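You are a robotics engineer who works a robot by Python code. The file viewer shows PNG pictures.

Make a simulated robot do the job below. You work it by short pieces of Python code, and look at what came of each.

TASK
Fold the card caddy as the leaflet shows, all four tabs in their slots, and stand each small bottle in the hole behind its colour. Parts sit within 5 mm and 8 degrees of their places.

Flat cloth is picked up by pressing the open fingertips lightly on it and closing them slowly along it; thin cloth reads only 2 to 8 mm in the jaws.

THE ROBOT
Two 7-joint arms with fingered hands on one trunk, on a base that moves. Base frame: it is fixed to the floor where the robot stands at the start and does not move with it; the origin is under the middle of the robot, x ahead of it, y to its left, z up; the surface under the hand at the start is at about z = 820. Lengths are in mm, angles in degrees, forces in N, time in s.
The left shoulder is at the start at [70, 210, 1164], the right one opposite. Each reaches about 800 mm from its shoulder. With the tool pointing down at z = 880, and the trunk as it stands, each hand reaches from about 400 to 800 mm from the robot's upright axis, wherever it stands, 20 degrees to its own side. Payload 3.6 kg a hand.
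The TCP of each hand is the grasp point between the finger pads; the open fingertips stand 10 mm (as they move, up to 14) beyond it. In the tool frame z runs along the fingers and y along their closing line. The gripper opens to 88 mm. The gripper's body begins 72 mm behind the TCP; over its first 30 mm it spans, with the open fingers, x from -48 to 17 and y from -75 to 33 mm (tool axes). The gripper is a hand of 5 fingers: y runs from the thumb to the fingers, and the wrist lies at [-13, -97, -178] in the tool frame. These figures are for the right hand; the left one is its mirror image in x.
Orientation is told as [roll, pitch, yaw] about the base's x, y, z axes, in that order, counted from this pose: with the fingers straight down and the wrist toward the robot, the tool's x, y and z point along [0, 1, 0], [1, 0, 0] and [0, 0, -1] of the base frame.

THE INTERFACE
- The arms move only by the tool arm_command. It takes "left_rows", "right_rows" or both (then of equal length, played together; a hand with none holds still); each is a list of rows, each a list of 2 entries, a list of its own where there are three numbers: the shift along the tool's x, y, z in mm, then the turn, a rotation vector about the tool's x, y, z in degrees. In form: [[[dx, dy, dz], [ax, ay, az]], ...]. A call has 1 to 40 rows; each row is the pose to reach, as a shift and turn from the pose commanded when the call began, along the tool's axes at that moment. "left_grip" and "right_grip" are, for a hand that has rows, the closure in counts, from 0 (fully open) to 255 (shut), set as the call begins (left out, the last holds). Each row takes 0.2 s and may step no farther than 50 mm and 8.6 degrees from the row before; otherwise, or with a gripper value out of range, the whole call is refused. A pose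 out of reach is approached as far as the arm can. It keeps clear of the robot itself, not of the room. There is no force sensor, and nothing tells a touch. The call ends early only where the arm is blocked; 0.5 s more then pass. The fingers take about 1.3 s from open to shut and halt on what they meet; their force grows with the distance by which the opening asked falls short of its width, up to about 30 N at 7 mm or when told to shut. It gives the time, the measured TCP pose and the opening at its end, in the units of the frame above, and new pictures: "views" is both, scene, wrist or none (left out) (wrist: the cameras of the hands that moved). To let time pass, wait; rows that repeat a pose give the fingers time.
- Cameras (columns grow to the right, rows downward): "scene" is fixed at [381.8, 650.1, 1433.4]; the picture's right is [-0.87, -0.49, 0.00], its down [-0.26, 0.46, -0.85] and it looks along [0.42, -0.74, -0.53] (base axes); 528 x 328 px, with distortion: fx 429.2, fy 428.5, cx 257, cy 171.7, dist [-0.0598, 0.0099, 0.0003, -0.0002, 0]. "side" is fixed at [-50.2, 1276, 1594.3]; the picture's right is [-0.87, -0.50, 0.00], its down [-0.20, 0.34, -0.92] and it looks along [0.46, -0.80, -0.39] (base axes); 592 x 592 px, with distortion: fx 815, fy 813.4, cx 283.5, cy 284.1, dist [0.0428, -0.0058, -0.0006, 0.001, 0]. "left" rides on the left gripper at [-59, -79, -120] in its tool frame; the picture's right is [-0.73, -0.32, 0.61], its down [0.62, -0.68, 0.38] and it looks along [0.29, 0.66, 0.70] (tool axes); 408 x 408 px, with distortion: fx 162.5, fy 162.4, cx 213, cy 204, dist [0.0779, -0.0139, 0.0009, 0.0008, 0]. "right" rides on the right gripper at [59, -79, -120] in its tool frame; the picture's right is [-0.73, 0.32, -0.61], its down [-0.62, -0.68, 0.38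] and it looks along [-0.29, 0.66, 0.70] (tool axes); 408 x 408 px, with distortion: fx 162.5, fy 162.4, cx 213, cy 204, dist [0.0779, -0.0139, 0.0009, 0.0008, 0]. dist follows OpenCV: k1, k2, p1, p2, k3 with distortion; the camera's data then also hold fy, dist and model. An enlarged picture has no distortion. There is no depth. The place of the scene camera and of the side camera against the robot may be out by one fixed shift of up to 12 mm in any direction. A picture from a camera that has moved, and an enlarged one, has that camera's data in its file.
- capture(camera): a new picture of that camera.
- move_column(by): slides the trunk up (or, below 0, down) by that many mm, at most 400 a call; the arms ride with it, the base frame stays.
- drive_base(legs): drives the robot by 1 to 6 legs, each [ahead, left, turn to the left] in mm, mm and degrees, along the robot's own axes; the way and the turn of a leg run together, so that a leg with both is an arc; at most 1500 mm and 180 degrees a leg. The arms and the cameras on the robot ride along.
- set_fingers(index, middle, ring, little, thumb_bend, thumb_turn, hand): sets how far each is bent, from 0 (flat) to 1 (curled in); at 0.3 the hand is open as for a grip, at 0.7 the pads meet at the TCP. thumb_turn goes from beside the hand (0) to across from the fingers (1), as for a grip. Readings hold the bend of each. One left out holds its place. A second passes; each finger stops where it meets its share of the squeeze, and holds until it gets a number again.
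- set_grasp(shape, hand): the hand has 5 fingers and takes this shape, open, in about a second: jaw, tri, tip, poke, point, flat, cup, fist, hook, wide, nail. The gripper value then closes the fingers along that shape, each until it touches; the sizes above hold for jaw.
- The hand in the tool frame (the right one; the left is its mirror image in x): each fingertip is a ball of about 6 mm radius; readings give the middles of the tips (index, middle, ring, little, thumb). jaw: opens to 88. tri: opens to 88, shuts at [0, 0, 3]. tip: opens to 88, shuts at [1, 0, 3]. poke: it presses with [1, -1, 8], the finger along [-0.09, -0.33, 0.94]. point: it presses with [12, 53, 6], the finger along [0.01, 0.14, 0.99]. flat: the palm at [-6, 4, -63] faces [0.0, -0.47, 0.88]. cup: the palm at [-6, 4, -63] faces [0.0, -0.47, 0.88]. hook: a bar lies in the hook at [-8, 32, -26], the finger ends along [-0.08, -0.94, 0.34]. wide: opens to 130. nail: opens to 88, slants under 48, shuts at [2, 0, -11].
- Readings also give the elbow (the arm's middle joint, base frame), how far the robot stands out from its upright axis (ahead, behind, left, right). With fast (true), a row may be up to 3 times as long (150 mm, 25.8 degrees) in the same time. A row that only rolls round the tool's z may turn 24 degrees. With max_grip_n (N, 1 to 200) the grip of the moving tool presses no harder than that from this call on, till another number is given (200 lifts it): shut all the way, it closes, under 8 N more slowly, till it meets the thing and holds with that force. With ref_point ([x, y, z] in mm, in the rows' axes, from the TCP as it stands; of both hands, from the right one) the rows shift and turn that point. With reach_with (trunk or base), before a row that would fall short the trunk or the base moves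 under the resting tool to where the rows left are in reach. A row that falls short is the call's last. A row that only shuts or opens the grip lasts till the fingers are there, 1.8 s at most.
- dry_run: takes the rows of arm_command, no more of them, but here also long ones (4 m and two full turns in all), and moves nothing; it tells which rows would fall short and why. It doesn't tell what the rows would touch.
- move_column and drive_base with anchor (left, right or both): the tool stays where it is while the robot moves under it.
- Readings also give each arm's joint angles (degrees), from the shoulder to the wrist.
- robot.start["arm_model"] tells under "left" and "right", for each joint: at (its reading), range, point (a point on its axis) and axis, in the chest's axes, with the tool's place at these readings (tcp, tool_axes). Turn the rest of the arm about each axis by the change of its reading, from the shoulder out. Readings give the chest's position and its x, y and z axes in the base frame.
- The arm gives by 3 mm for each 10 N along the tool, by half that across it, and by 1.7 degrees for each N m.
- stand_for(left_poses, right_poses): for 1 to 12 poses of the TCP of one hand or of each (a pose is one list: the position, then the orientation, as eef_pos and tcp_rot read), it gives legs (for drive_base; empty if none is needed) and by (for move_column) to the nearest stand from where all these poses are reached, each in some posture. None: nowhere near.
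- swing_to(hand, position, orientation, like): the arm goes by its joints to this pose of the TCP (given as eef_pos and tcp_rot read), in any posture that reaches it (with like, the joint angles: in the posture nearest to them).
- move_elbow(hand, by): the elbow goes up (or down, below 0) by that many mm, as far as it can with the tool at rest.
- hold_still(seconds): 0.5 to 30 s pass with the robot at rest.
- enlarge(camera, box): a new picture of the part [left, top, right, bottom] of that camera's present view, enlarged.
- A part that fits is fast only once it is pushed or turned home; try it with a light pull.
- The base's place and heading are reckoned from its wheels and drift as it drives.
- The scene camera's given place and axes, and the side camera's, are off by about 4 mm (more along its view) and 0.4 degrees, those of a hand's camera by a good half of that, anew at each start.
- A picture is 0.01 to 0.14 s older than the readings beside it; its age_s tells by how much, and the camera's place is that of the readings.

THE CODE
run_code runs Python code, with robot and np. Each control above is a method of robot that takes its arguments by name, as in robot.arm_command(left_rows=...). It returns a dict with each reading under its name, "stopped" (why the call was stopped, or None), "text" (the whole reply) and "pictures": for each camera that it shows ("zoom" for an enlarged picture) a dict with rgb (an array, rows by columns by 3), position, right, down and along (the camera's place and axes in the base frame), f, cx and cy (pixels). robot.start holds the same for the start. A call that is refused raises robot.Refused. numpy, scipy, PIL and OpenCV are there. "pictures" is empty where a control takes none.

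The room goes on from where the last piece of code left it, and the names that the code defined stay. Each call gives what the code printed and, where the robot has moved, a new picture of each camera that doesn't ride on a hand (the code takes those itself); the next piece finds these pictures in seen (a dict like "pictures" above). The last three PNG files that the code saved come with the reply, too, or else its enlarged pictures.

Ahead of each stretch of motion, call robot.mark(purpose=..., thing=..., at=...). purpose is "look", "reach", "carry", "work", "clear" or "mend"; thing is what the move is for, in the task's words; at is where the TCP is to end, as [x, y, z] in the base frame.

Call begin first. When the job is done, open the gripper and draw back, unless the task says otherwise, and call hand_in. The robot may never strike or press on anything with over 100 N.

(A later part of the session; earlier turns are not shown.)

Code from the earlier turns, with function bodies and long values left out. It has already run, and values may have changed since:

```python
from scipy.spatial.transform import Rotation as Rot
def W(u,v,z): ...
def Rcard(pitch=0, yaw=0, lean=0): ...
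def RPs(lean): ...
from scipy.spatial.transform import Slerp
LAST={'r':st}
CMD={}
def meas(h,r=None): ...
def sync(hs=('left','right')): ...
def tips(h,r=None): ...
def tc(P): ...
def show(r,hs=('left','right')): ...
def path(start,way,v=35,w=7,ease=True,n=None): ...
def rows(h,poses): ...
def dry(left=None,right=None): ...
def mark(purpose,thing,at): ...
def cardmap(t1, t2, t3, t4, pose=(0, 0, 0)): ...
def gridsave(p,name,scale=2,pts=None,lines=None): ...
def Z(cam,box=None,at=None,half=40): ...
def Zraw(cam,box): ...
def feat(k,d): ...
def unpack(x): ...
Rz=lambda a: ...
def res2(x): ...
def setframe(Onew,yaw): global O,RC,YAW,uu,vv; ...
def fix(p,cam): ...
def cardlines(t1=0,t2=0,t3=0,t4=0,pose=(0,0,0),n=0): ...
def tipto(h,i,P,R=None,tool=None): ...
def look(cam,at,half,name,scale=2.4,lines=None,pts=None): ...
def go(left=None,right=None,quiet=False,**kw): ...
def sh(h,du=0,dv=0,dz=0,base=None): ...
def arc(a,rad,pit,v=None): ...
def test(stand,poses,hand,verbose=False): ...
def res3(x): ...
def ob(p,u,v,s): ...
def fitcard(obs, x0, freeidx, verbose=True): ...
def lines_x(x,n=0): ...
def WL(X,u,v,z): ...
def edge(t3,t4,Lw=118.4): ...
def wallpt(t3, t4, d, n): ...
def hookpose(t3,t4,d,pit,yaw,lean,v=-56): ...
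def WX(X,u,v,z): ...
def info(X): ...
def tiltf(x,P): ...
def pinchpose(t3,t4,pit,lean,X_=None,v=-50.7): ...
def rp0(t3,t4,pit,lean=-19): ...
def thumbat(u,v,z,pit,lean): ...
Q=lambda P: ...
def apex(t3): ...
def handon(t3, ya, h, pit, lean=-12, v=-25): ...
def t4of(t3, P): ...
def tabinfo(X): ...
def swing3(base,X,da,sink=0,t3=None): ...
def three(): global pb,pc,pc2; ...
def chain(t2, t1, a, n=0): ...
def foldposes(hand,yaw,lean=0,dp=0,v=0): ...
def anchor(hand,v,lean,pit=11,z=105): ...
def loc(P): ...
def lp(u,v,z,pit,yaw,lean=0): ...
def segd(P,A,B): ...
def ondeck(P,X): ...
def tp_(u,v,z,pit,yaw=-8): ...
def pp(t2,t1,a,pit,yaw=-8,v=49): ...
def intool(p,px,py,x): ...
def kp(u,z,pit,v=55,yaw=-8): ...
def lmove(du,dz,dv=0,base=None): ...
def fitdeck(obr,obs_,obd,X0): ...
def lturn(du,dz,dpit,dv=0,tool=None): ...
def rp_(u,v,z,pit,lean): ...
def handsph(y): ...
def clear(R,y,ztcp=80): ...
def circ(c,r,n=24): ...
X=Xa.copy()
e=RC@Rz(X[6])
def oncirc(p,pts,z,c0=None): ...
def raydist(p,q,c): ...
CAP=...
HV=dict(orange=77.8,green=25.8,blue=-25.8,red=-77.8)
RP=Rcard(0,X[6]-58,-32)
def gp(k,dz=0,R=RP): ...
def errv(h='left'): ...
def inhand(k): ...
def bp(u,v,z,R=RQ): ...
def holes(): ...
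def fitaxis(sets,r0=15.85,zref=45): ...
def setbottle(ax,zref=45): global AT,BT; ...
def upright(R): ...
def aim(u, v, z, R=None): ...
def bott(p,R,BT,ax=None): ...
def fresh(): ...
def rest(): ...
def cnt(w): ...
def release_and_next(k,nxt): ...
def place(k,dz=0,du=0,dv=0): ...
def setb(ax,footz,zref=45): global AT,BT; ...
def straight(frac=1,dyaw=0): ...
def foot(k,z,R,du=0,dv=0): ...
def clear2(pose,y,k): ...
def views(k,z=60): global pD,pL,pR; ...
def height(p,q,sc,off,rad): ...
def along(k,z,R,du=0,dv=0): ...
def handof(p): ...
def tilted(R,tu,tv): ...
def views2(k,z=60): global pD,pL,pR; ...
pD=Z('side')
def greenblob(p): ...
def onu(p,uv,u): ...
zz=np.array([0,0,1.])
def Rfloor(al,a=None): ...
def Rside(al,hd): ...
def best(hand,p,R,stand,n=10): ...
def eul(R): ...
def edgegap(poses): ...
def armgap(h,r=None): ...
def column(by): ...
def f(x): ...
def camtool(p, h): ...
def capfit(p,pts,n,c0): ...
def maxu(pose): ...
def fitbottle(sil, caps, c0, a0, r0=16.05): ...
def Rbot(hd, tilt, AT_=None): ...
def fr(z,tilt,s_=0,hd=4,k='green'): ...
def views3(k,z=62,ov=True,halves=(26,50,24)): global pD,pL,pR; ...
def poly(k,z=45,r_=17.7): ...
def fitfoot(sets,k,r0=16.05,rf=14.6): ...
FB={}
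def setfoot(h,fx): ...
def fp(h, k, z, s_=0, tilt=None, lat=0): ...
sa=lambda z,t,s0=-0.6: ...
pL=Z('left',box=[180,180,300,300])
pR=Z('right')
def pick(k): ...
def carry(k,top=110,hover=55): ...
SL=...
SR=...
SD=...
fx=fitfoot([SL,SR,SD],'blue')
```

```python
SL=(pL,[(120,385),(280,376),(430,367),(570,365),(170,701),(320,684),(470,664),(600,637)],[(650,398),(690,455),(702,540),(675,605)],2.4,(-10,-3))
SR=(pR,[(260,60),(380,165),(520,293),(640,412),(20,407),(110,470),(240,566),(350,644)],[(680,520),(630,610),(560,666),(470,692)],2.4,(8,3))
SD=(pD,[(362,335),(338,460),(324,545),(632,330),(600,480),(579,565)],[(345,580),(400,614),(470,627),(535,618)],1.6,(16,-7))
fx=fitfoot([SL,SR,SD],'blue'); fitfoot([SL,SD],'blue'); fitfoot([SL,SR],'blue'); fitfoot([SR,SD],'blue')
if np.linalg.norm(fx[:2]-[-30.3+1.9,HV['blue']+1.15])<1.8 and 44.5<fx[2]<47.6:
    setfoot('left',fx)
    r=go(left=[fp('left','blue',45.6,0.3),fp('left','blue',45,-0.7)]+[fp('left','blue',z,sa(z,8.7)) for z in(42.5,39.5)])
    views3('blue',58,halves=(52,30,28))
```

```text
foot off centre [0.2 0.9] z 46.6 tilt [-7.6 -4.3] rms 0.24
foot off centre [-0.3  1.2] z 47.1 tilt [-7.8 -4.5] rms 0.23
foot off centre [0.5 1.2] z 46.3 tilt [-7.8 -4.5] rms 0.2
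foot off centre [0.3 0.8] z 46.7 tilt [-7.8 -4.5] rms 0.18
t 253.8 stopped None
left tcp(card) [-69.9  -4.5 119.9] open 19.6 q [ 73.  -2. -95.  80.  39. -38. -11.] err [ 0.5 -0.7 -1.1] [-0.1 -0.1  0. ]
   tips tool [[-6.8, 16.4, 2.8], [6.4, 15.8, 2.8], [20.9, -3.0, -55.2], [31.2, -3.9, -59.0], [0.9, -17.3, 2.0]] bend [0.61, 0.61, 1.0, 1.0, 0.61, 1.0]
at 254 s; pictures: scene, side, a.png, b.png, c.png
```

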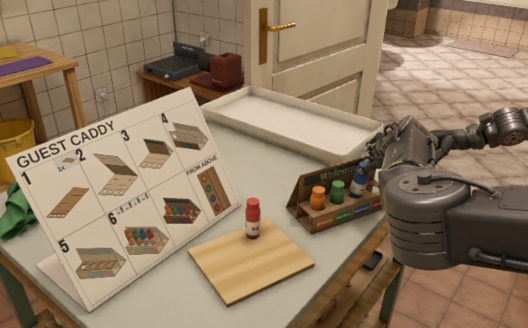

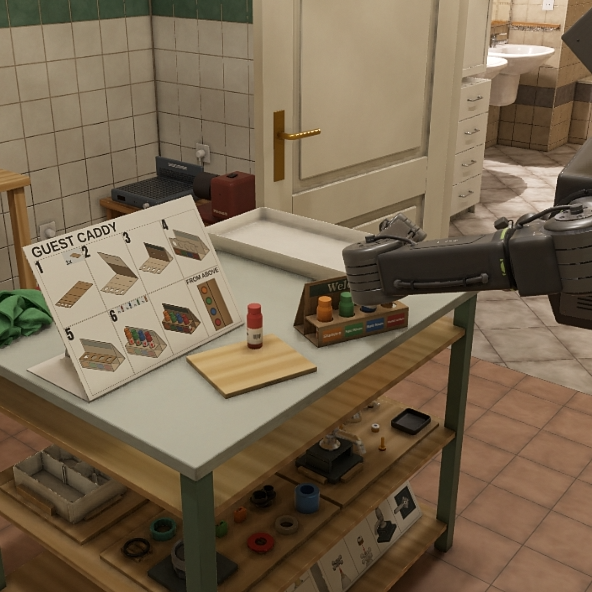

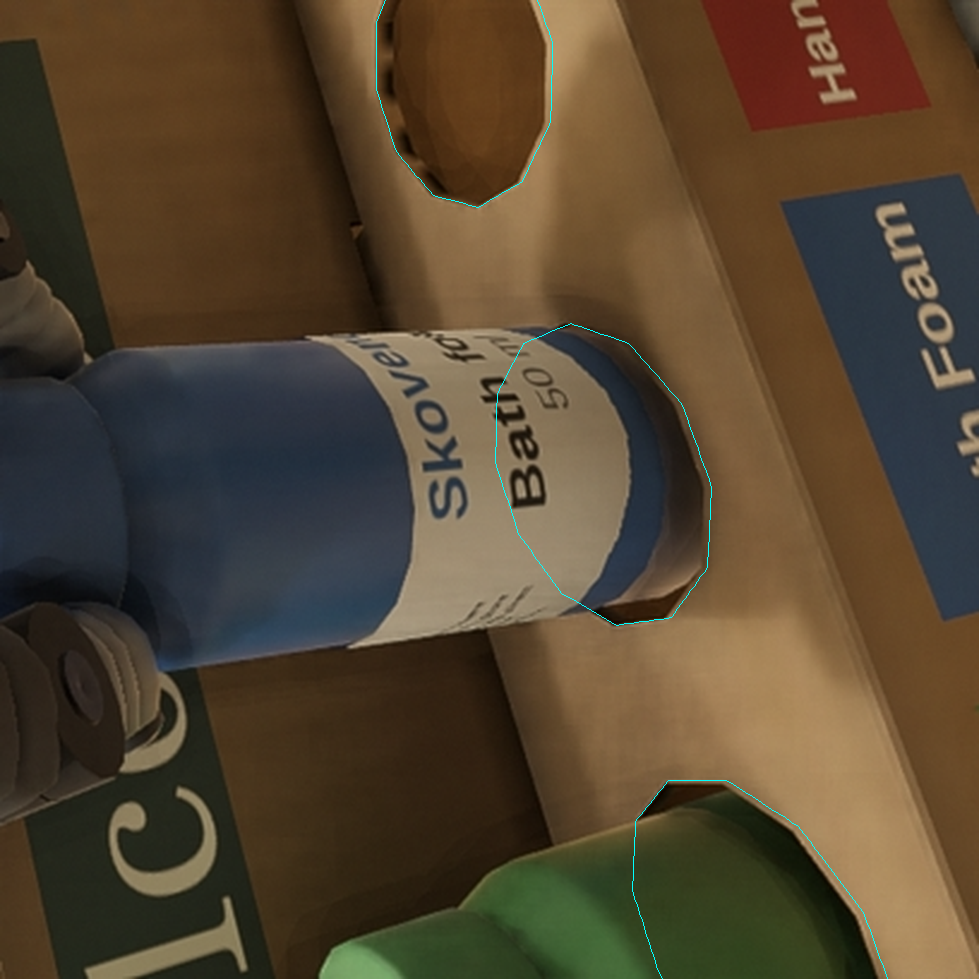

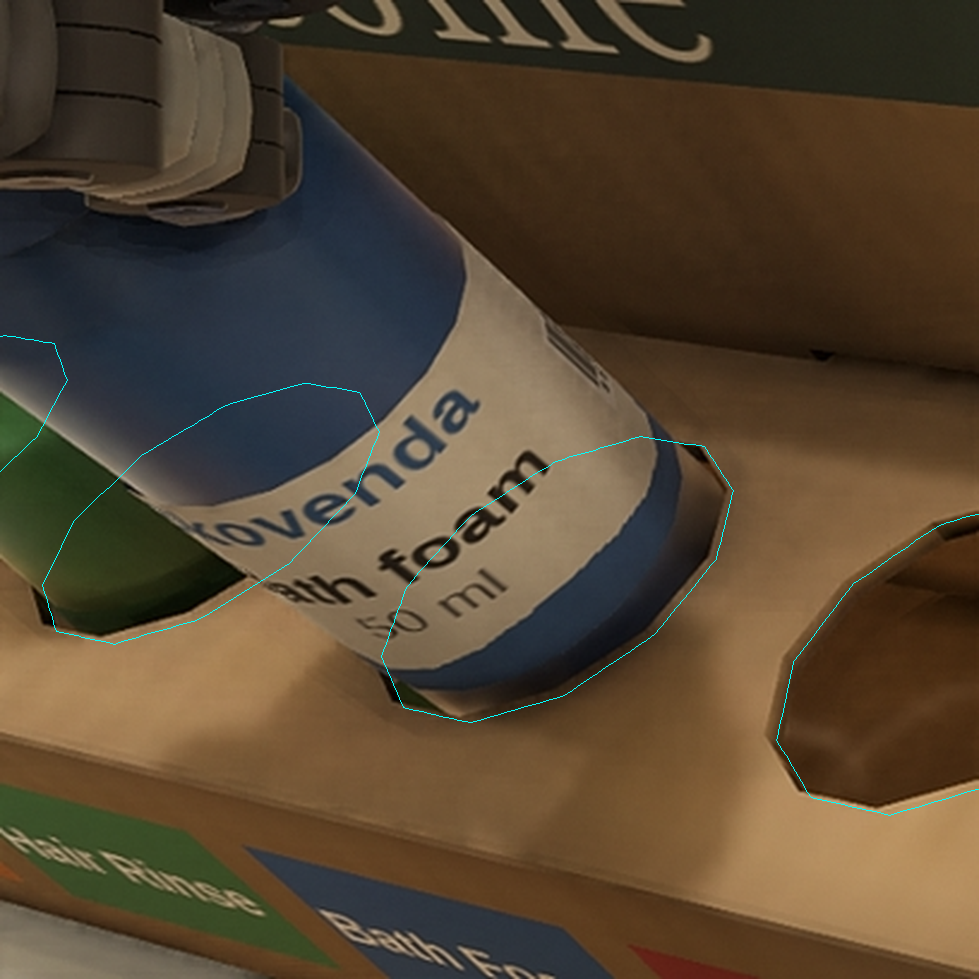

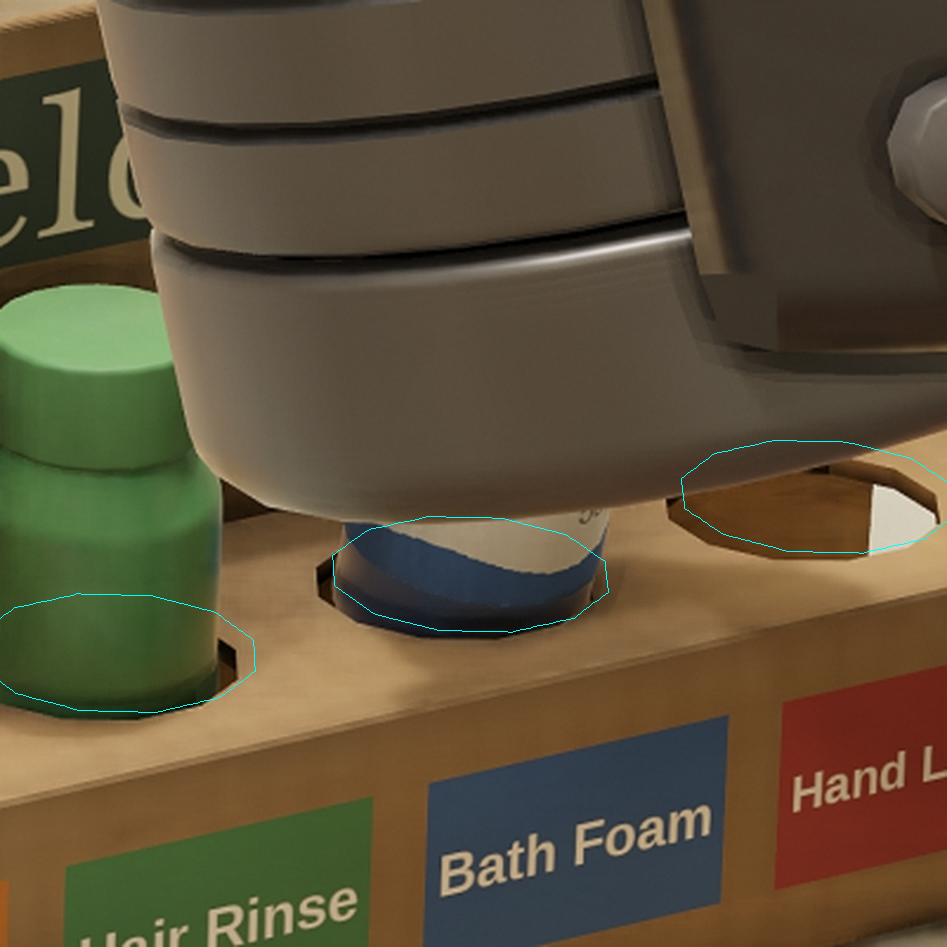

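```python
zs=[35,29,22,15,9,4.5,1.5,0.3]; ts=[7.7,6.2,4.5,2.9,1.6,0.8,0.4,0.3]
a=[fp('left','blue',z,sa(z,t,-0.1),tilt=t) for z,t in zip(zs,ts)]; a=[(p+e[:,1]*0.6,R) for p,R in a]
print(clear2(a[-1],16,'blue'),clear2(a[-1],22,'blue'))
t=robot.dry_run(left_rows=rows('left',a))['text'].split('\n')[0]; print(t)
if 'every row' in t:
    r=go(left=a)
    views3('blue',66,halves=(70,42,40))
```

```text
(np.float64(8.6), array([ 9., 16.,  3.]), np.float64(18.0)) (np.float64(5.9), array([ 9., 22.,  3.]), np.float64(14.0))
every row is in reach
t 255.7 stopped None
left tcp(card) [-56.8  -2.5  83.4] open 20.0 q [ 70.  -5. -94.  68.  57. -34. -26.] err [ 1.4 -0.9  0.4] [-0.1 -0.  -0. ]
   tips tool [[-6.8, 16.4, 2.8], [7.3, 14.1, 2.7], [20.9, -3.0, -55.2], [31.2, -3.9, -59.0], [0.5, -17.2, 3.0]] bend [0.61, 0.62, 1.0, 1.0, 0.61, 1.0]
at 256 s; pictures: scene, side, a.png, b.png, c.png
```

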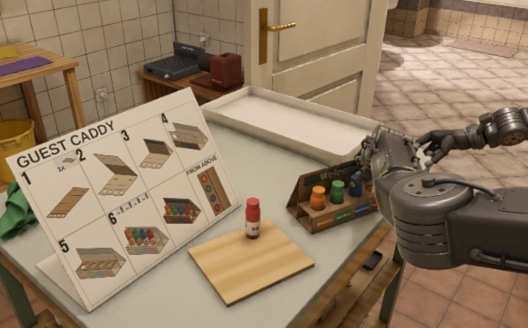

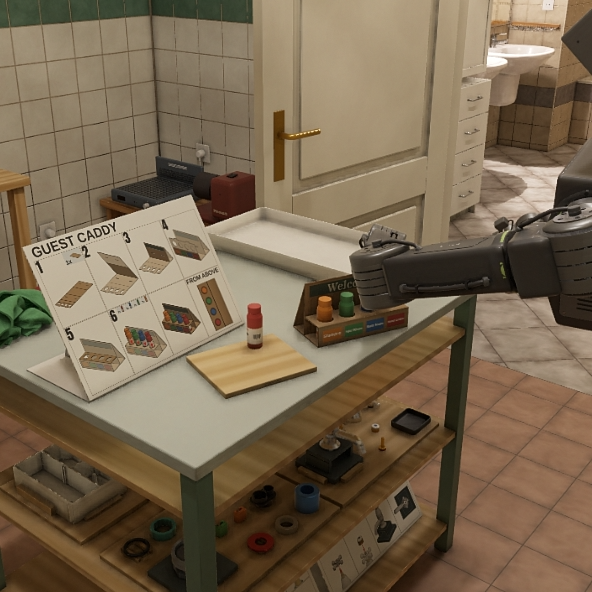

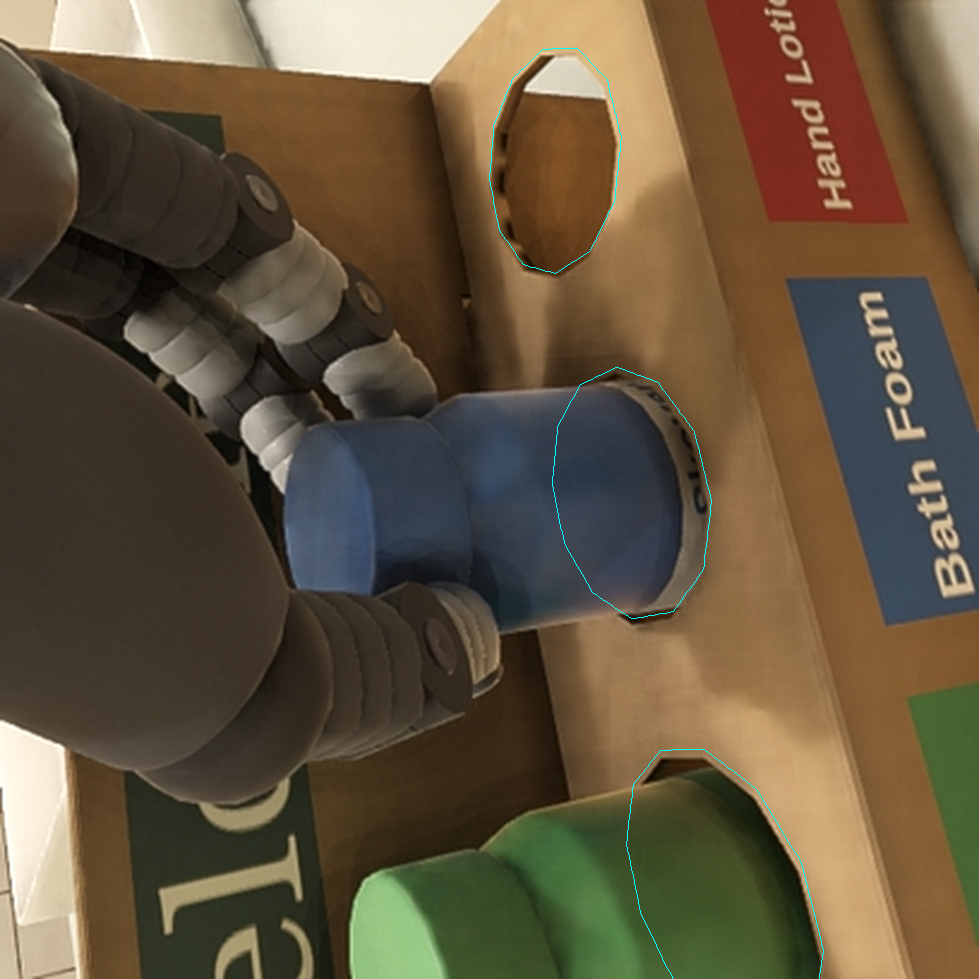

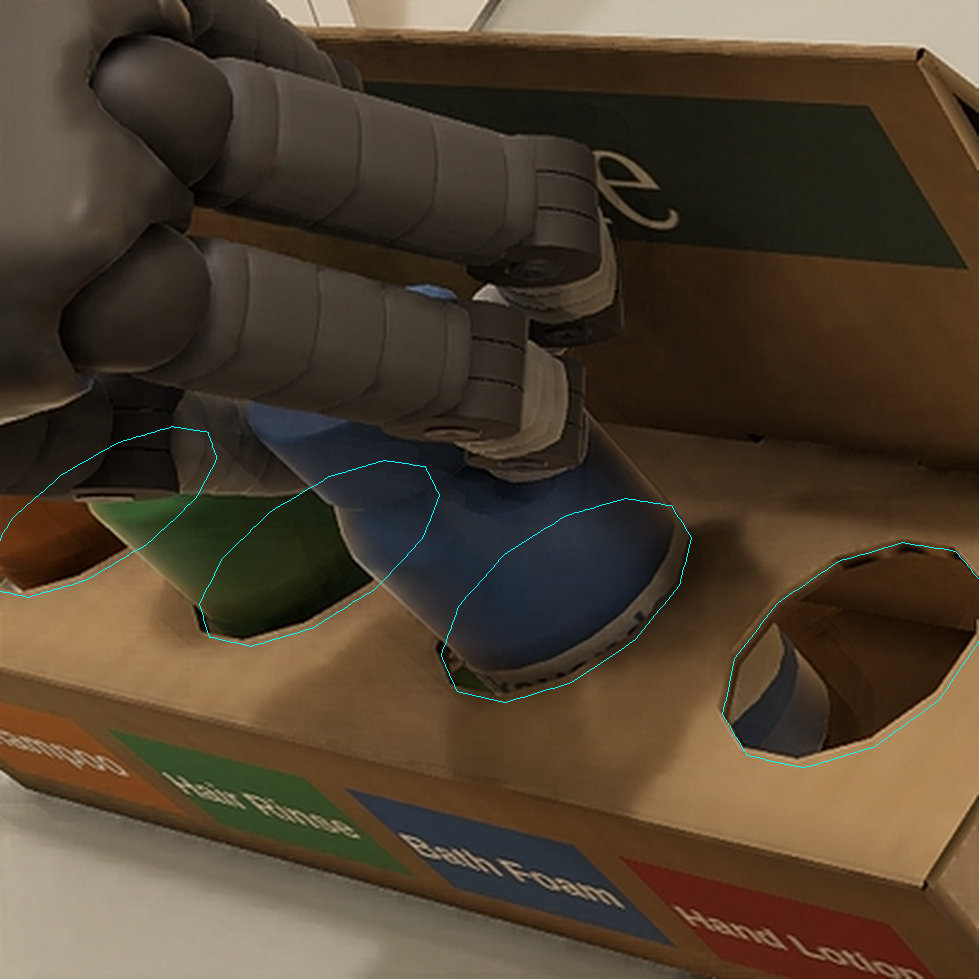

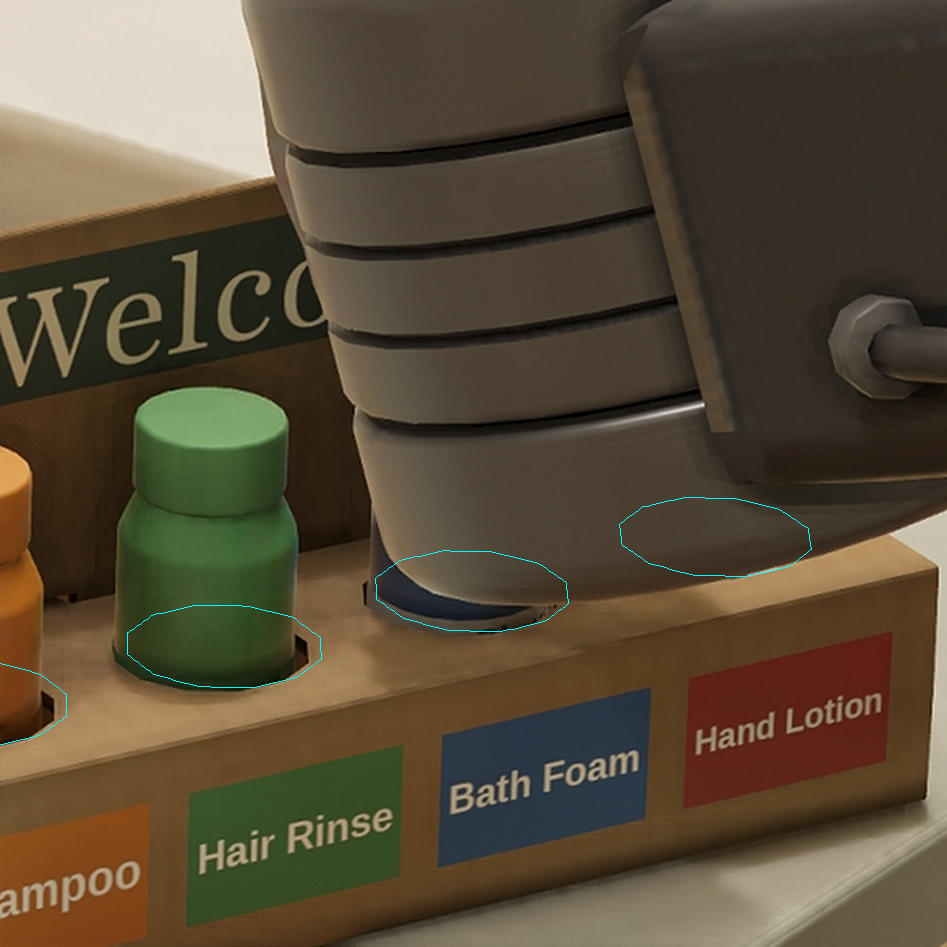

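```python
p,R=CMD['left']
mark('clear','blue bottle',p+[0,0,40])
r=go(left=[(p,R)],left_grip=cnt(33))
g=gp('red'); g=(g[0]+[0,0,-0.4],g[1])
way=[(p+[0,0,27]-e[:,0]*1,R),(p+[0,0,47]+e[:,1]*25-e[:,0]*5,R),(WX(X,-30,150,134),RP),(g[0]+[0,0,24],RP),g]
a=path(CMD['left'],way,v=26); print(len(a),[loc(q[0])[0].round().tolist() for q in a])
t=robot.dry_run(left_rows=rows('left',a))['text'].split('\n')[0]; print(t); assert 'every row' in t
mark('reach','red bottle',g[0])
r=go(left=a,left_grip=cnt(41))
pL=Z('left',box=[180,180,300,300]); gridsave(pL,'a.png',2.4,lines=[circ(W(*CAP['red']),13.3)],pts=tips('left'))
pR=look('right',WX(X,-30,0,60),80,'b.png',lines=[poly(k) for k in HV])
ph,Rh=camtool(None,'left'); print('cap centre in tool',Rh.T@(W(*CAP['red'][:2],91.2)-ph))
```

```text
t 257.4 stopped None
left tcp(card) [-56.7  -2.7  83.6] open 31.8 q [ 70.  -5. -94.  68.  57. -34. -26.] err [ 1.4 -1.1  0.6] [-0.1 -0.  -0. ]
   tips tool [[-7.7, 21.8, 3.1], [6.6, 22.0, 3.3], [20.5, -4.8, -46.8], [30.9, -5.8, -53.8], [0.9, -23.2, 2.8]] bend [0.55, 0.55, 0.95, 0.98, 0.56, 1.0]
16 [[-33.0, -27.0, 98.0], [-33.0, -26.0, 112.0], [-35.0, -13.0, 126.0], [-38.0, 5.0, 130.0], [-38.0, 25.0, 132.0], [-38.0, 48.0, 133.0], [-37.0, 72.0, 133.0], [-36.0, 97.0, 134.0], [-33.0, 121.0, 134.0], [-31.0, 145.0, 134.0], [-27.0, 170.0, 133.0], [-21.0, 197.0, 130.0], [-17.0, 218.0, 125.0], [-14.0, 229.0, 119.0], [-14.0, 229.0, 109.0], [-14.0, 229.0, 93.0]]
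every row is in reach
t 261.1 stopped None
left tcp(card) [ 54.6 227.5  93.8] open 39.0 q [ 70.   7. -77.  43.  96. -40. -84.] err [-0.4 -1.2  0.3] [-0.1 -0.1 -0.1]
   tips tool [[-7.9, 25.4, 2.3], [7.0, 26.6, 4.6], [20.5, -4.8, -46.8], [30.2, -6.8, -52.4], [1.1, -27.5, 3.2]] bend [0.52, 0.51, 0.95, 0.96, 0.52, 1.0]
cap centre in tool [ 1.8 -0.1  3.2]
at 261 s; pictures: scene, side, a.png, b.png
```

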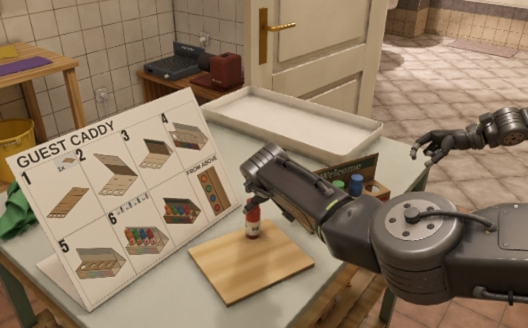

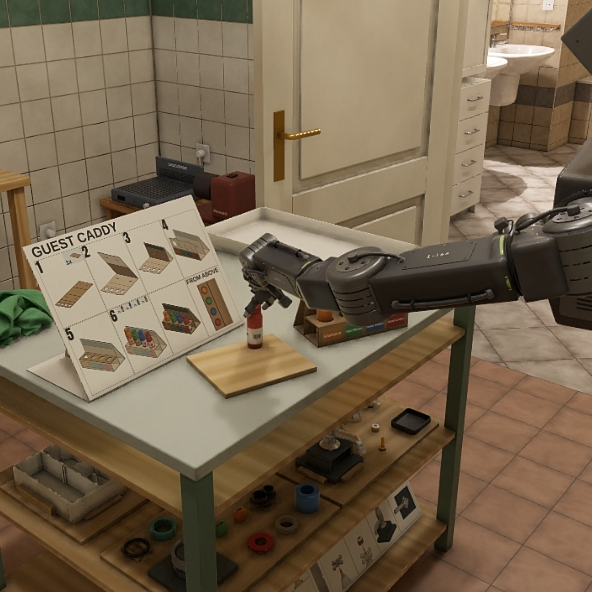

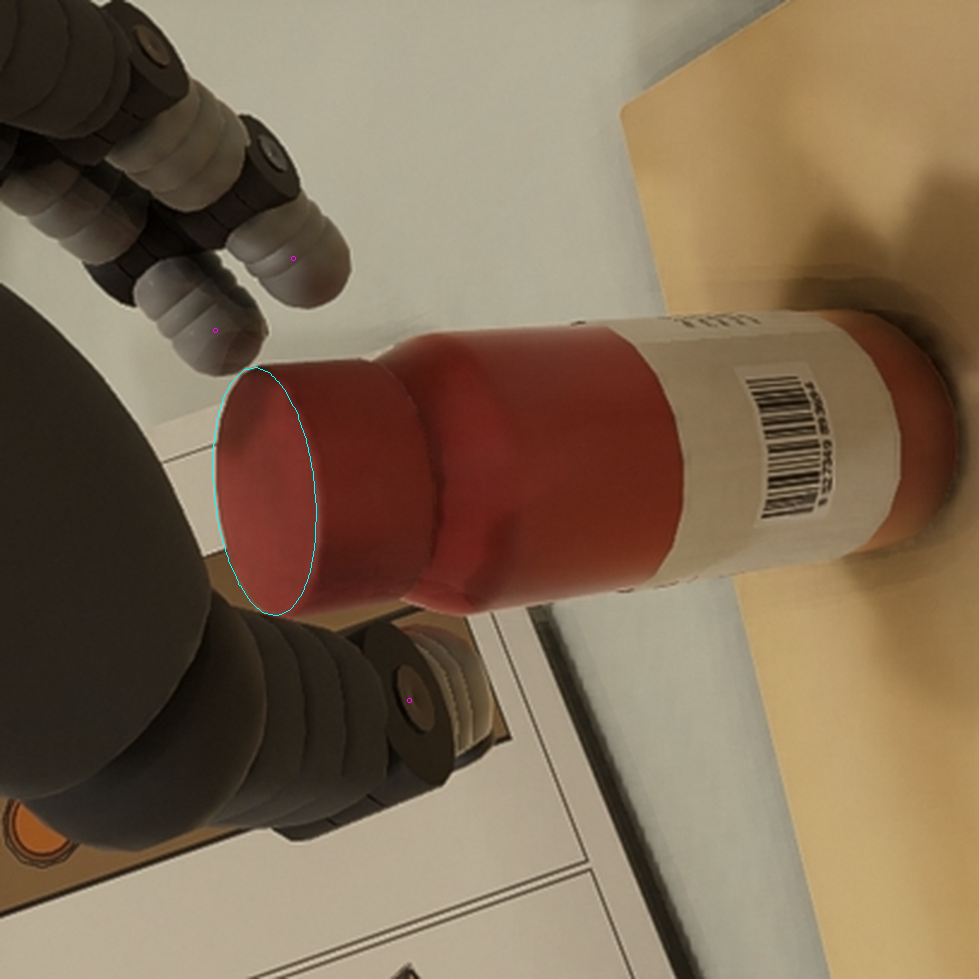

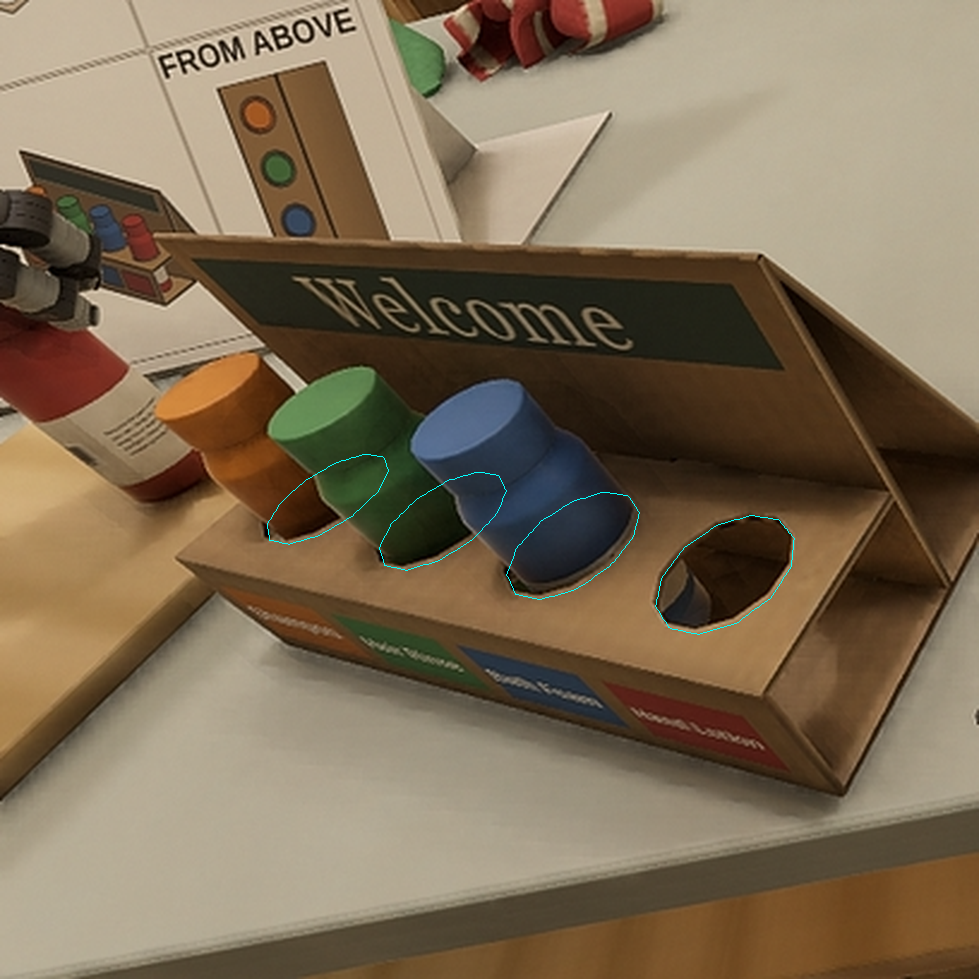

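```python
pick('red')
k='red'; p,R=CMD['left']; B,A=FB['left']; Rq=Rcard(0,X[6]-63,-41); a=Rq@A; d=np.array([a[0],a[1],0]); d/=np.linalg.norm(d)
at=lambda z,s_,dv=0:(WX(X,-30.3,HV[k]+dv,z)-d*s_-Rq@B,Rq)
Rm=Slerp([0,1],Rot.from_matrix([R,Rq]))([0.25,0.55]).as_matrix()
way=[(p+[0,0,40],R),(WX(X,-30,190,100)-Rm[0]@B,Rm[0]),(WX(X,-41,110,111)-Rm[1]@B,Rm[1]),at(110,-6,35),at(86,-2),at(54,2.5)]
path_=path(CMD['left'],way,v=27); print(len(path_),[loc(x[0]+x[1]@B)[0].round().tolist() for x in path_])
t=robot.dry_run(left_rows=rows('left',path_))['text'].split('\n')[0]; print(t); assert 'every row' in t
mark('carry','red bottle',WX(X,-30.3,HV[k],86))
r=go(left=path_)
views3('red',72,halves=(62,44,34))
```

```text
t 262.6 stopped None
left tcp(card) [ 54.6 227.5  93.7] open 21.7 q [ 70.   7. -77.  43.  95. -40. -84.] err [-0.4 -1.2  0.2] [-0.1 -0.1 -0.1]
   tips tool [[-6.8, 17.3, 3.1], [6.5, 17.0, 3.7], [20.9, -5.8, -51.9], [29.7, -6.4, -57.3], [0.2, -15.9, 2.1]] bend [0.6, 0.61, 0.99, 1.0, 0.61, 1.0]
20 [[-12.0, 232.0, 23.0], [-12.0, 232.0, 39.0], [-13.0, 231.0, 56.0], [-17.0, 222.0, 74.0], [-24.0, 206.0, 91.0], [-31.0, 188.0, 101.0], [-35.0, 167.0, 105.0], [-38.0, 143.0, 109.0], [-41.0, 117.0, 111.0], [-42.0, 92.0, 111.0], [-42.0, 66.0, 111.0], [-42.0, 40.0, 111.0], [-41.0, 15.0, 111.0], [-39.0, -9.0, 111.0], [-37.0, -30.0, 110.0], [-35.0, -50.0, 109.0], [-33.0, -70.0, 99.0], [-32.0, -79.0, 84.0], [-31.0, -78.0, 70.0], [-28.0, -77.0, 54.0]]
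every row is in reach
t 267.1 stopped None
left tcp(card) [-88.7 -53.7 138.5] open 21.3 q [ 72.  -9. -92.  78.  37. -43.  -9.] err [ 0.5 -1.9  0.5] [-0.1 -0.  -0.2]
   tips tool [[-6.8, 17.3, 3.1], [7.9, 17.1, 2.3], [21.2, -3.3, -54.9], [30.9, -4.4, -59.8], [0.9, -16.3, 1.8]] bend [0.6, 0.61, 1.0, 1.0, 0.61, 1.0]
at 267 s; pictures: scene, side, a.png, b.png, c.png
```

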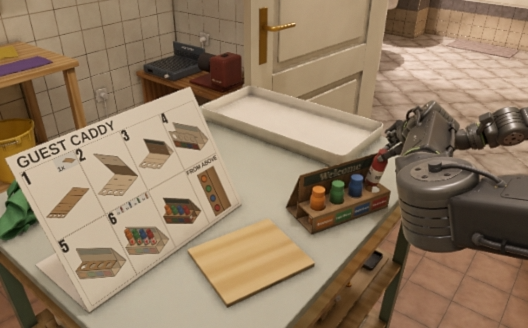

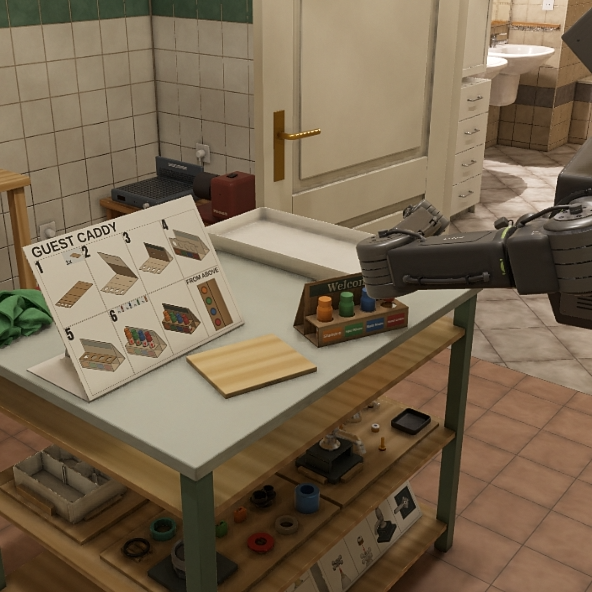

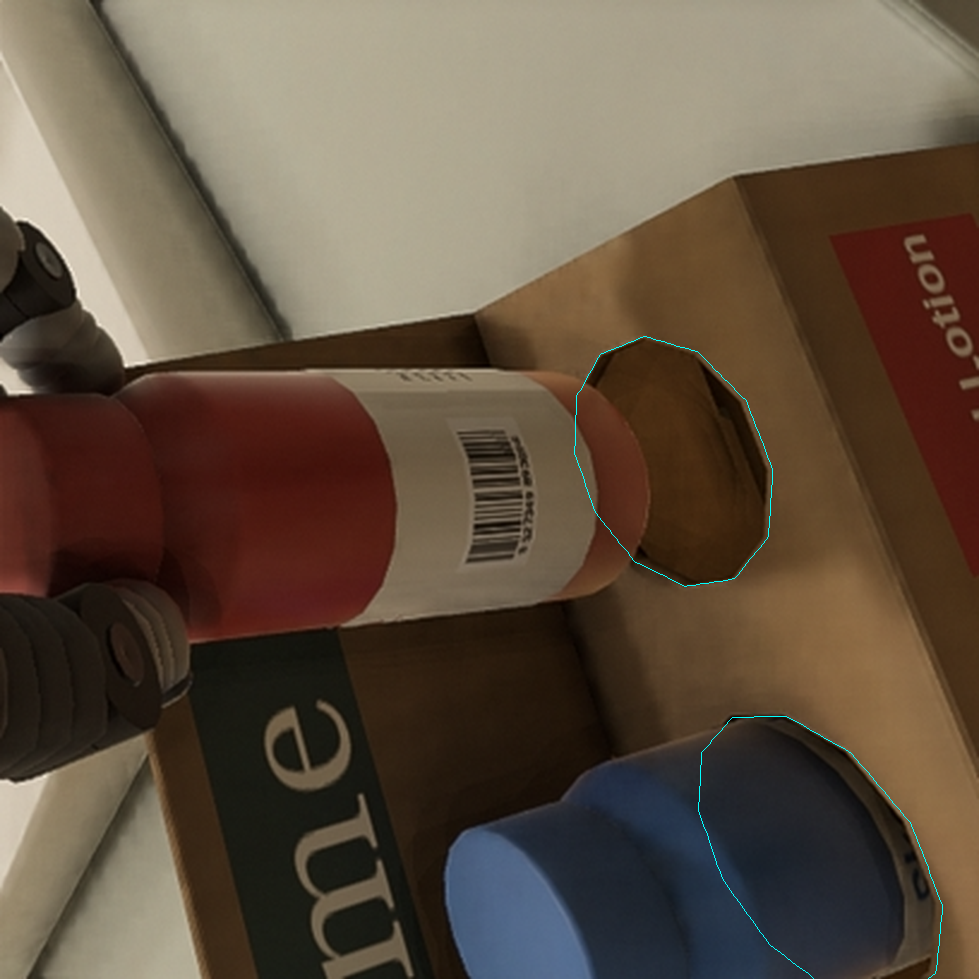

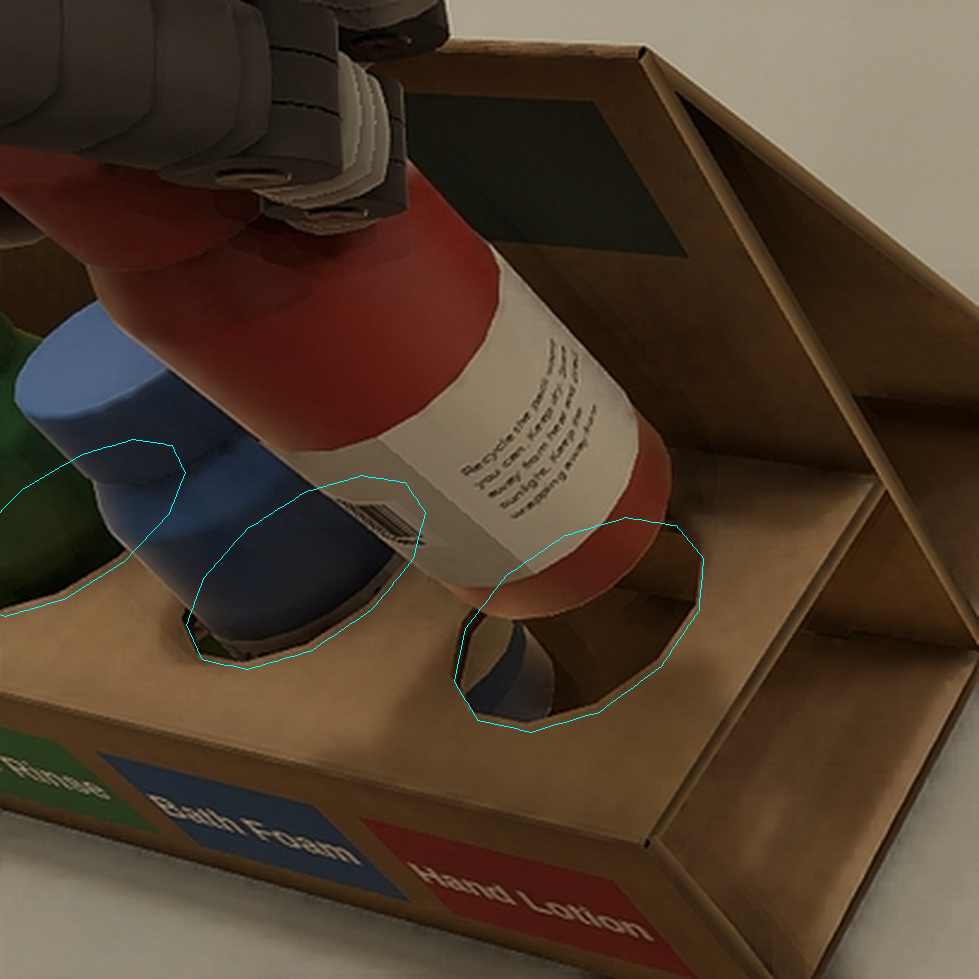

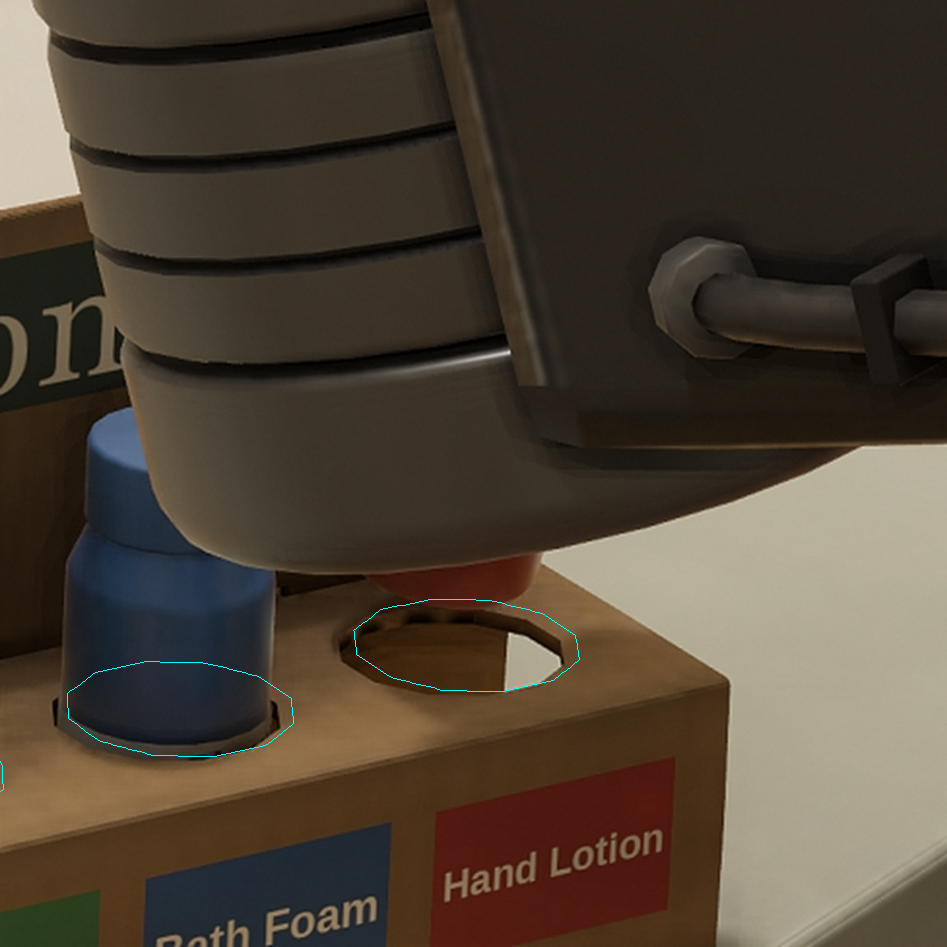

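```python
SL=(pL,[(170,372),(320,369),(450,369),(540,371),(210,639),(340,627),(470,611),(570,598)],[(600,390),(640,445),(649,510),(620,577)],2.4,(2,0))
SR=(pR,[(420,175),(500,255),(580,345),(640,413),(120,325),(230,413),(340,504),(450,593)],[(668,500),(635,565),(580,605),(510,617)],2.4,(4,4))
SD=(pD,[(541,560)],[(385,591),(430,605),(480,608),(520,599)],1.6,(15,-6))
fx=fitfoot([SL,SR,SD],'red'); f2=fitfoot([SL,SR],'red')
if np.abs(fx-f2)[:3].max()<1:
    setfoot('left',fx)
    r=go(left=[fp('left','red',z,2.6) for z in(52,47.5,46)])
    views3('red',58,halves=(52,34,28))
```

```text
foot off centre [ 6.9 -0.4] z 57.8 tilt [-10.3  -6.1] rms 0.23
foot off centre [ 6.8 -0.5] z 58.1 tilt [-10.2  -6.1] rms 0.23
t 268.1 stopped None
left tcp(card) [-92.7 -49.6 127.1] open 21.3 q [ 70.  -8. -93.  79.  35. -43.  -8.] err [ 0.2 -1.1  0.9] [-0.2 -0.1 -0.2]
   tips tool [[-7.3, 15.6, 2.5], [7.8, 17.1, 3.1], [21.2, -3.3, -54.9], [30.9, -4.4, -59.8], [3.1, -16.2, 2.0]] bend [0.61, 0.6, 1.0, 1.0, 0.61, 1.0]
at 268 s; pictures: scene, side, a.png, b.png, c.png
```

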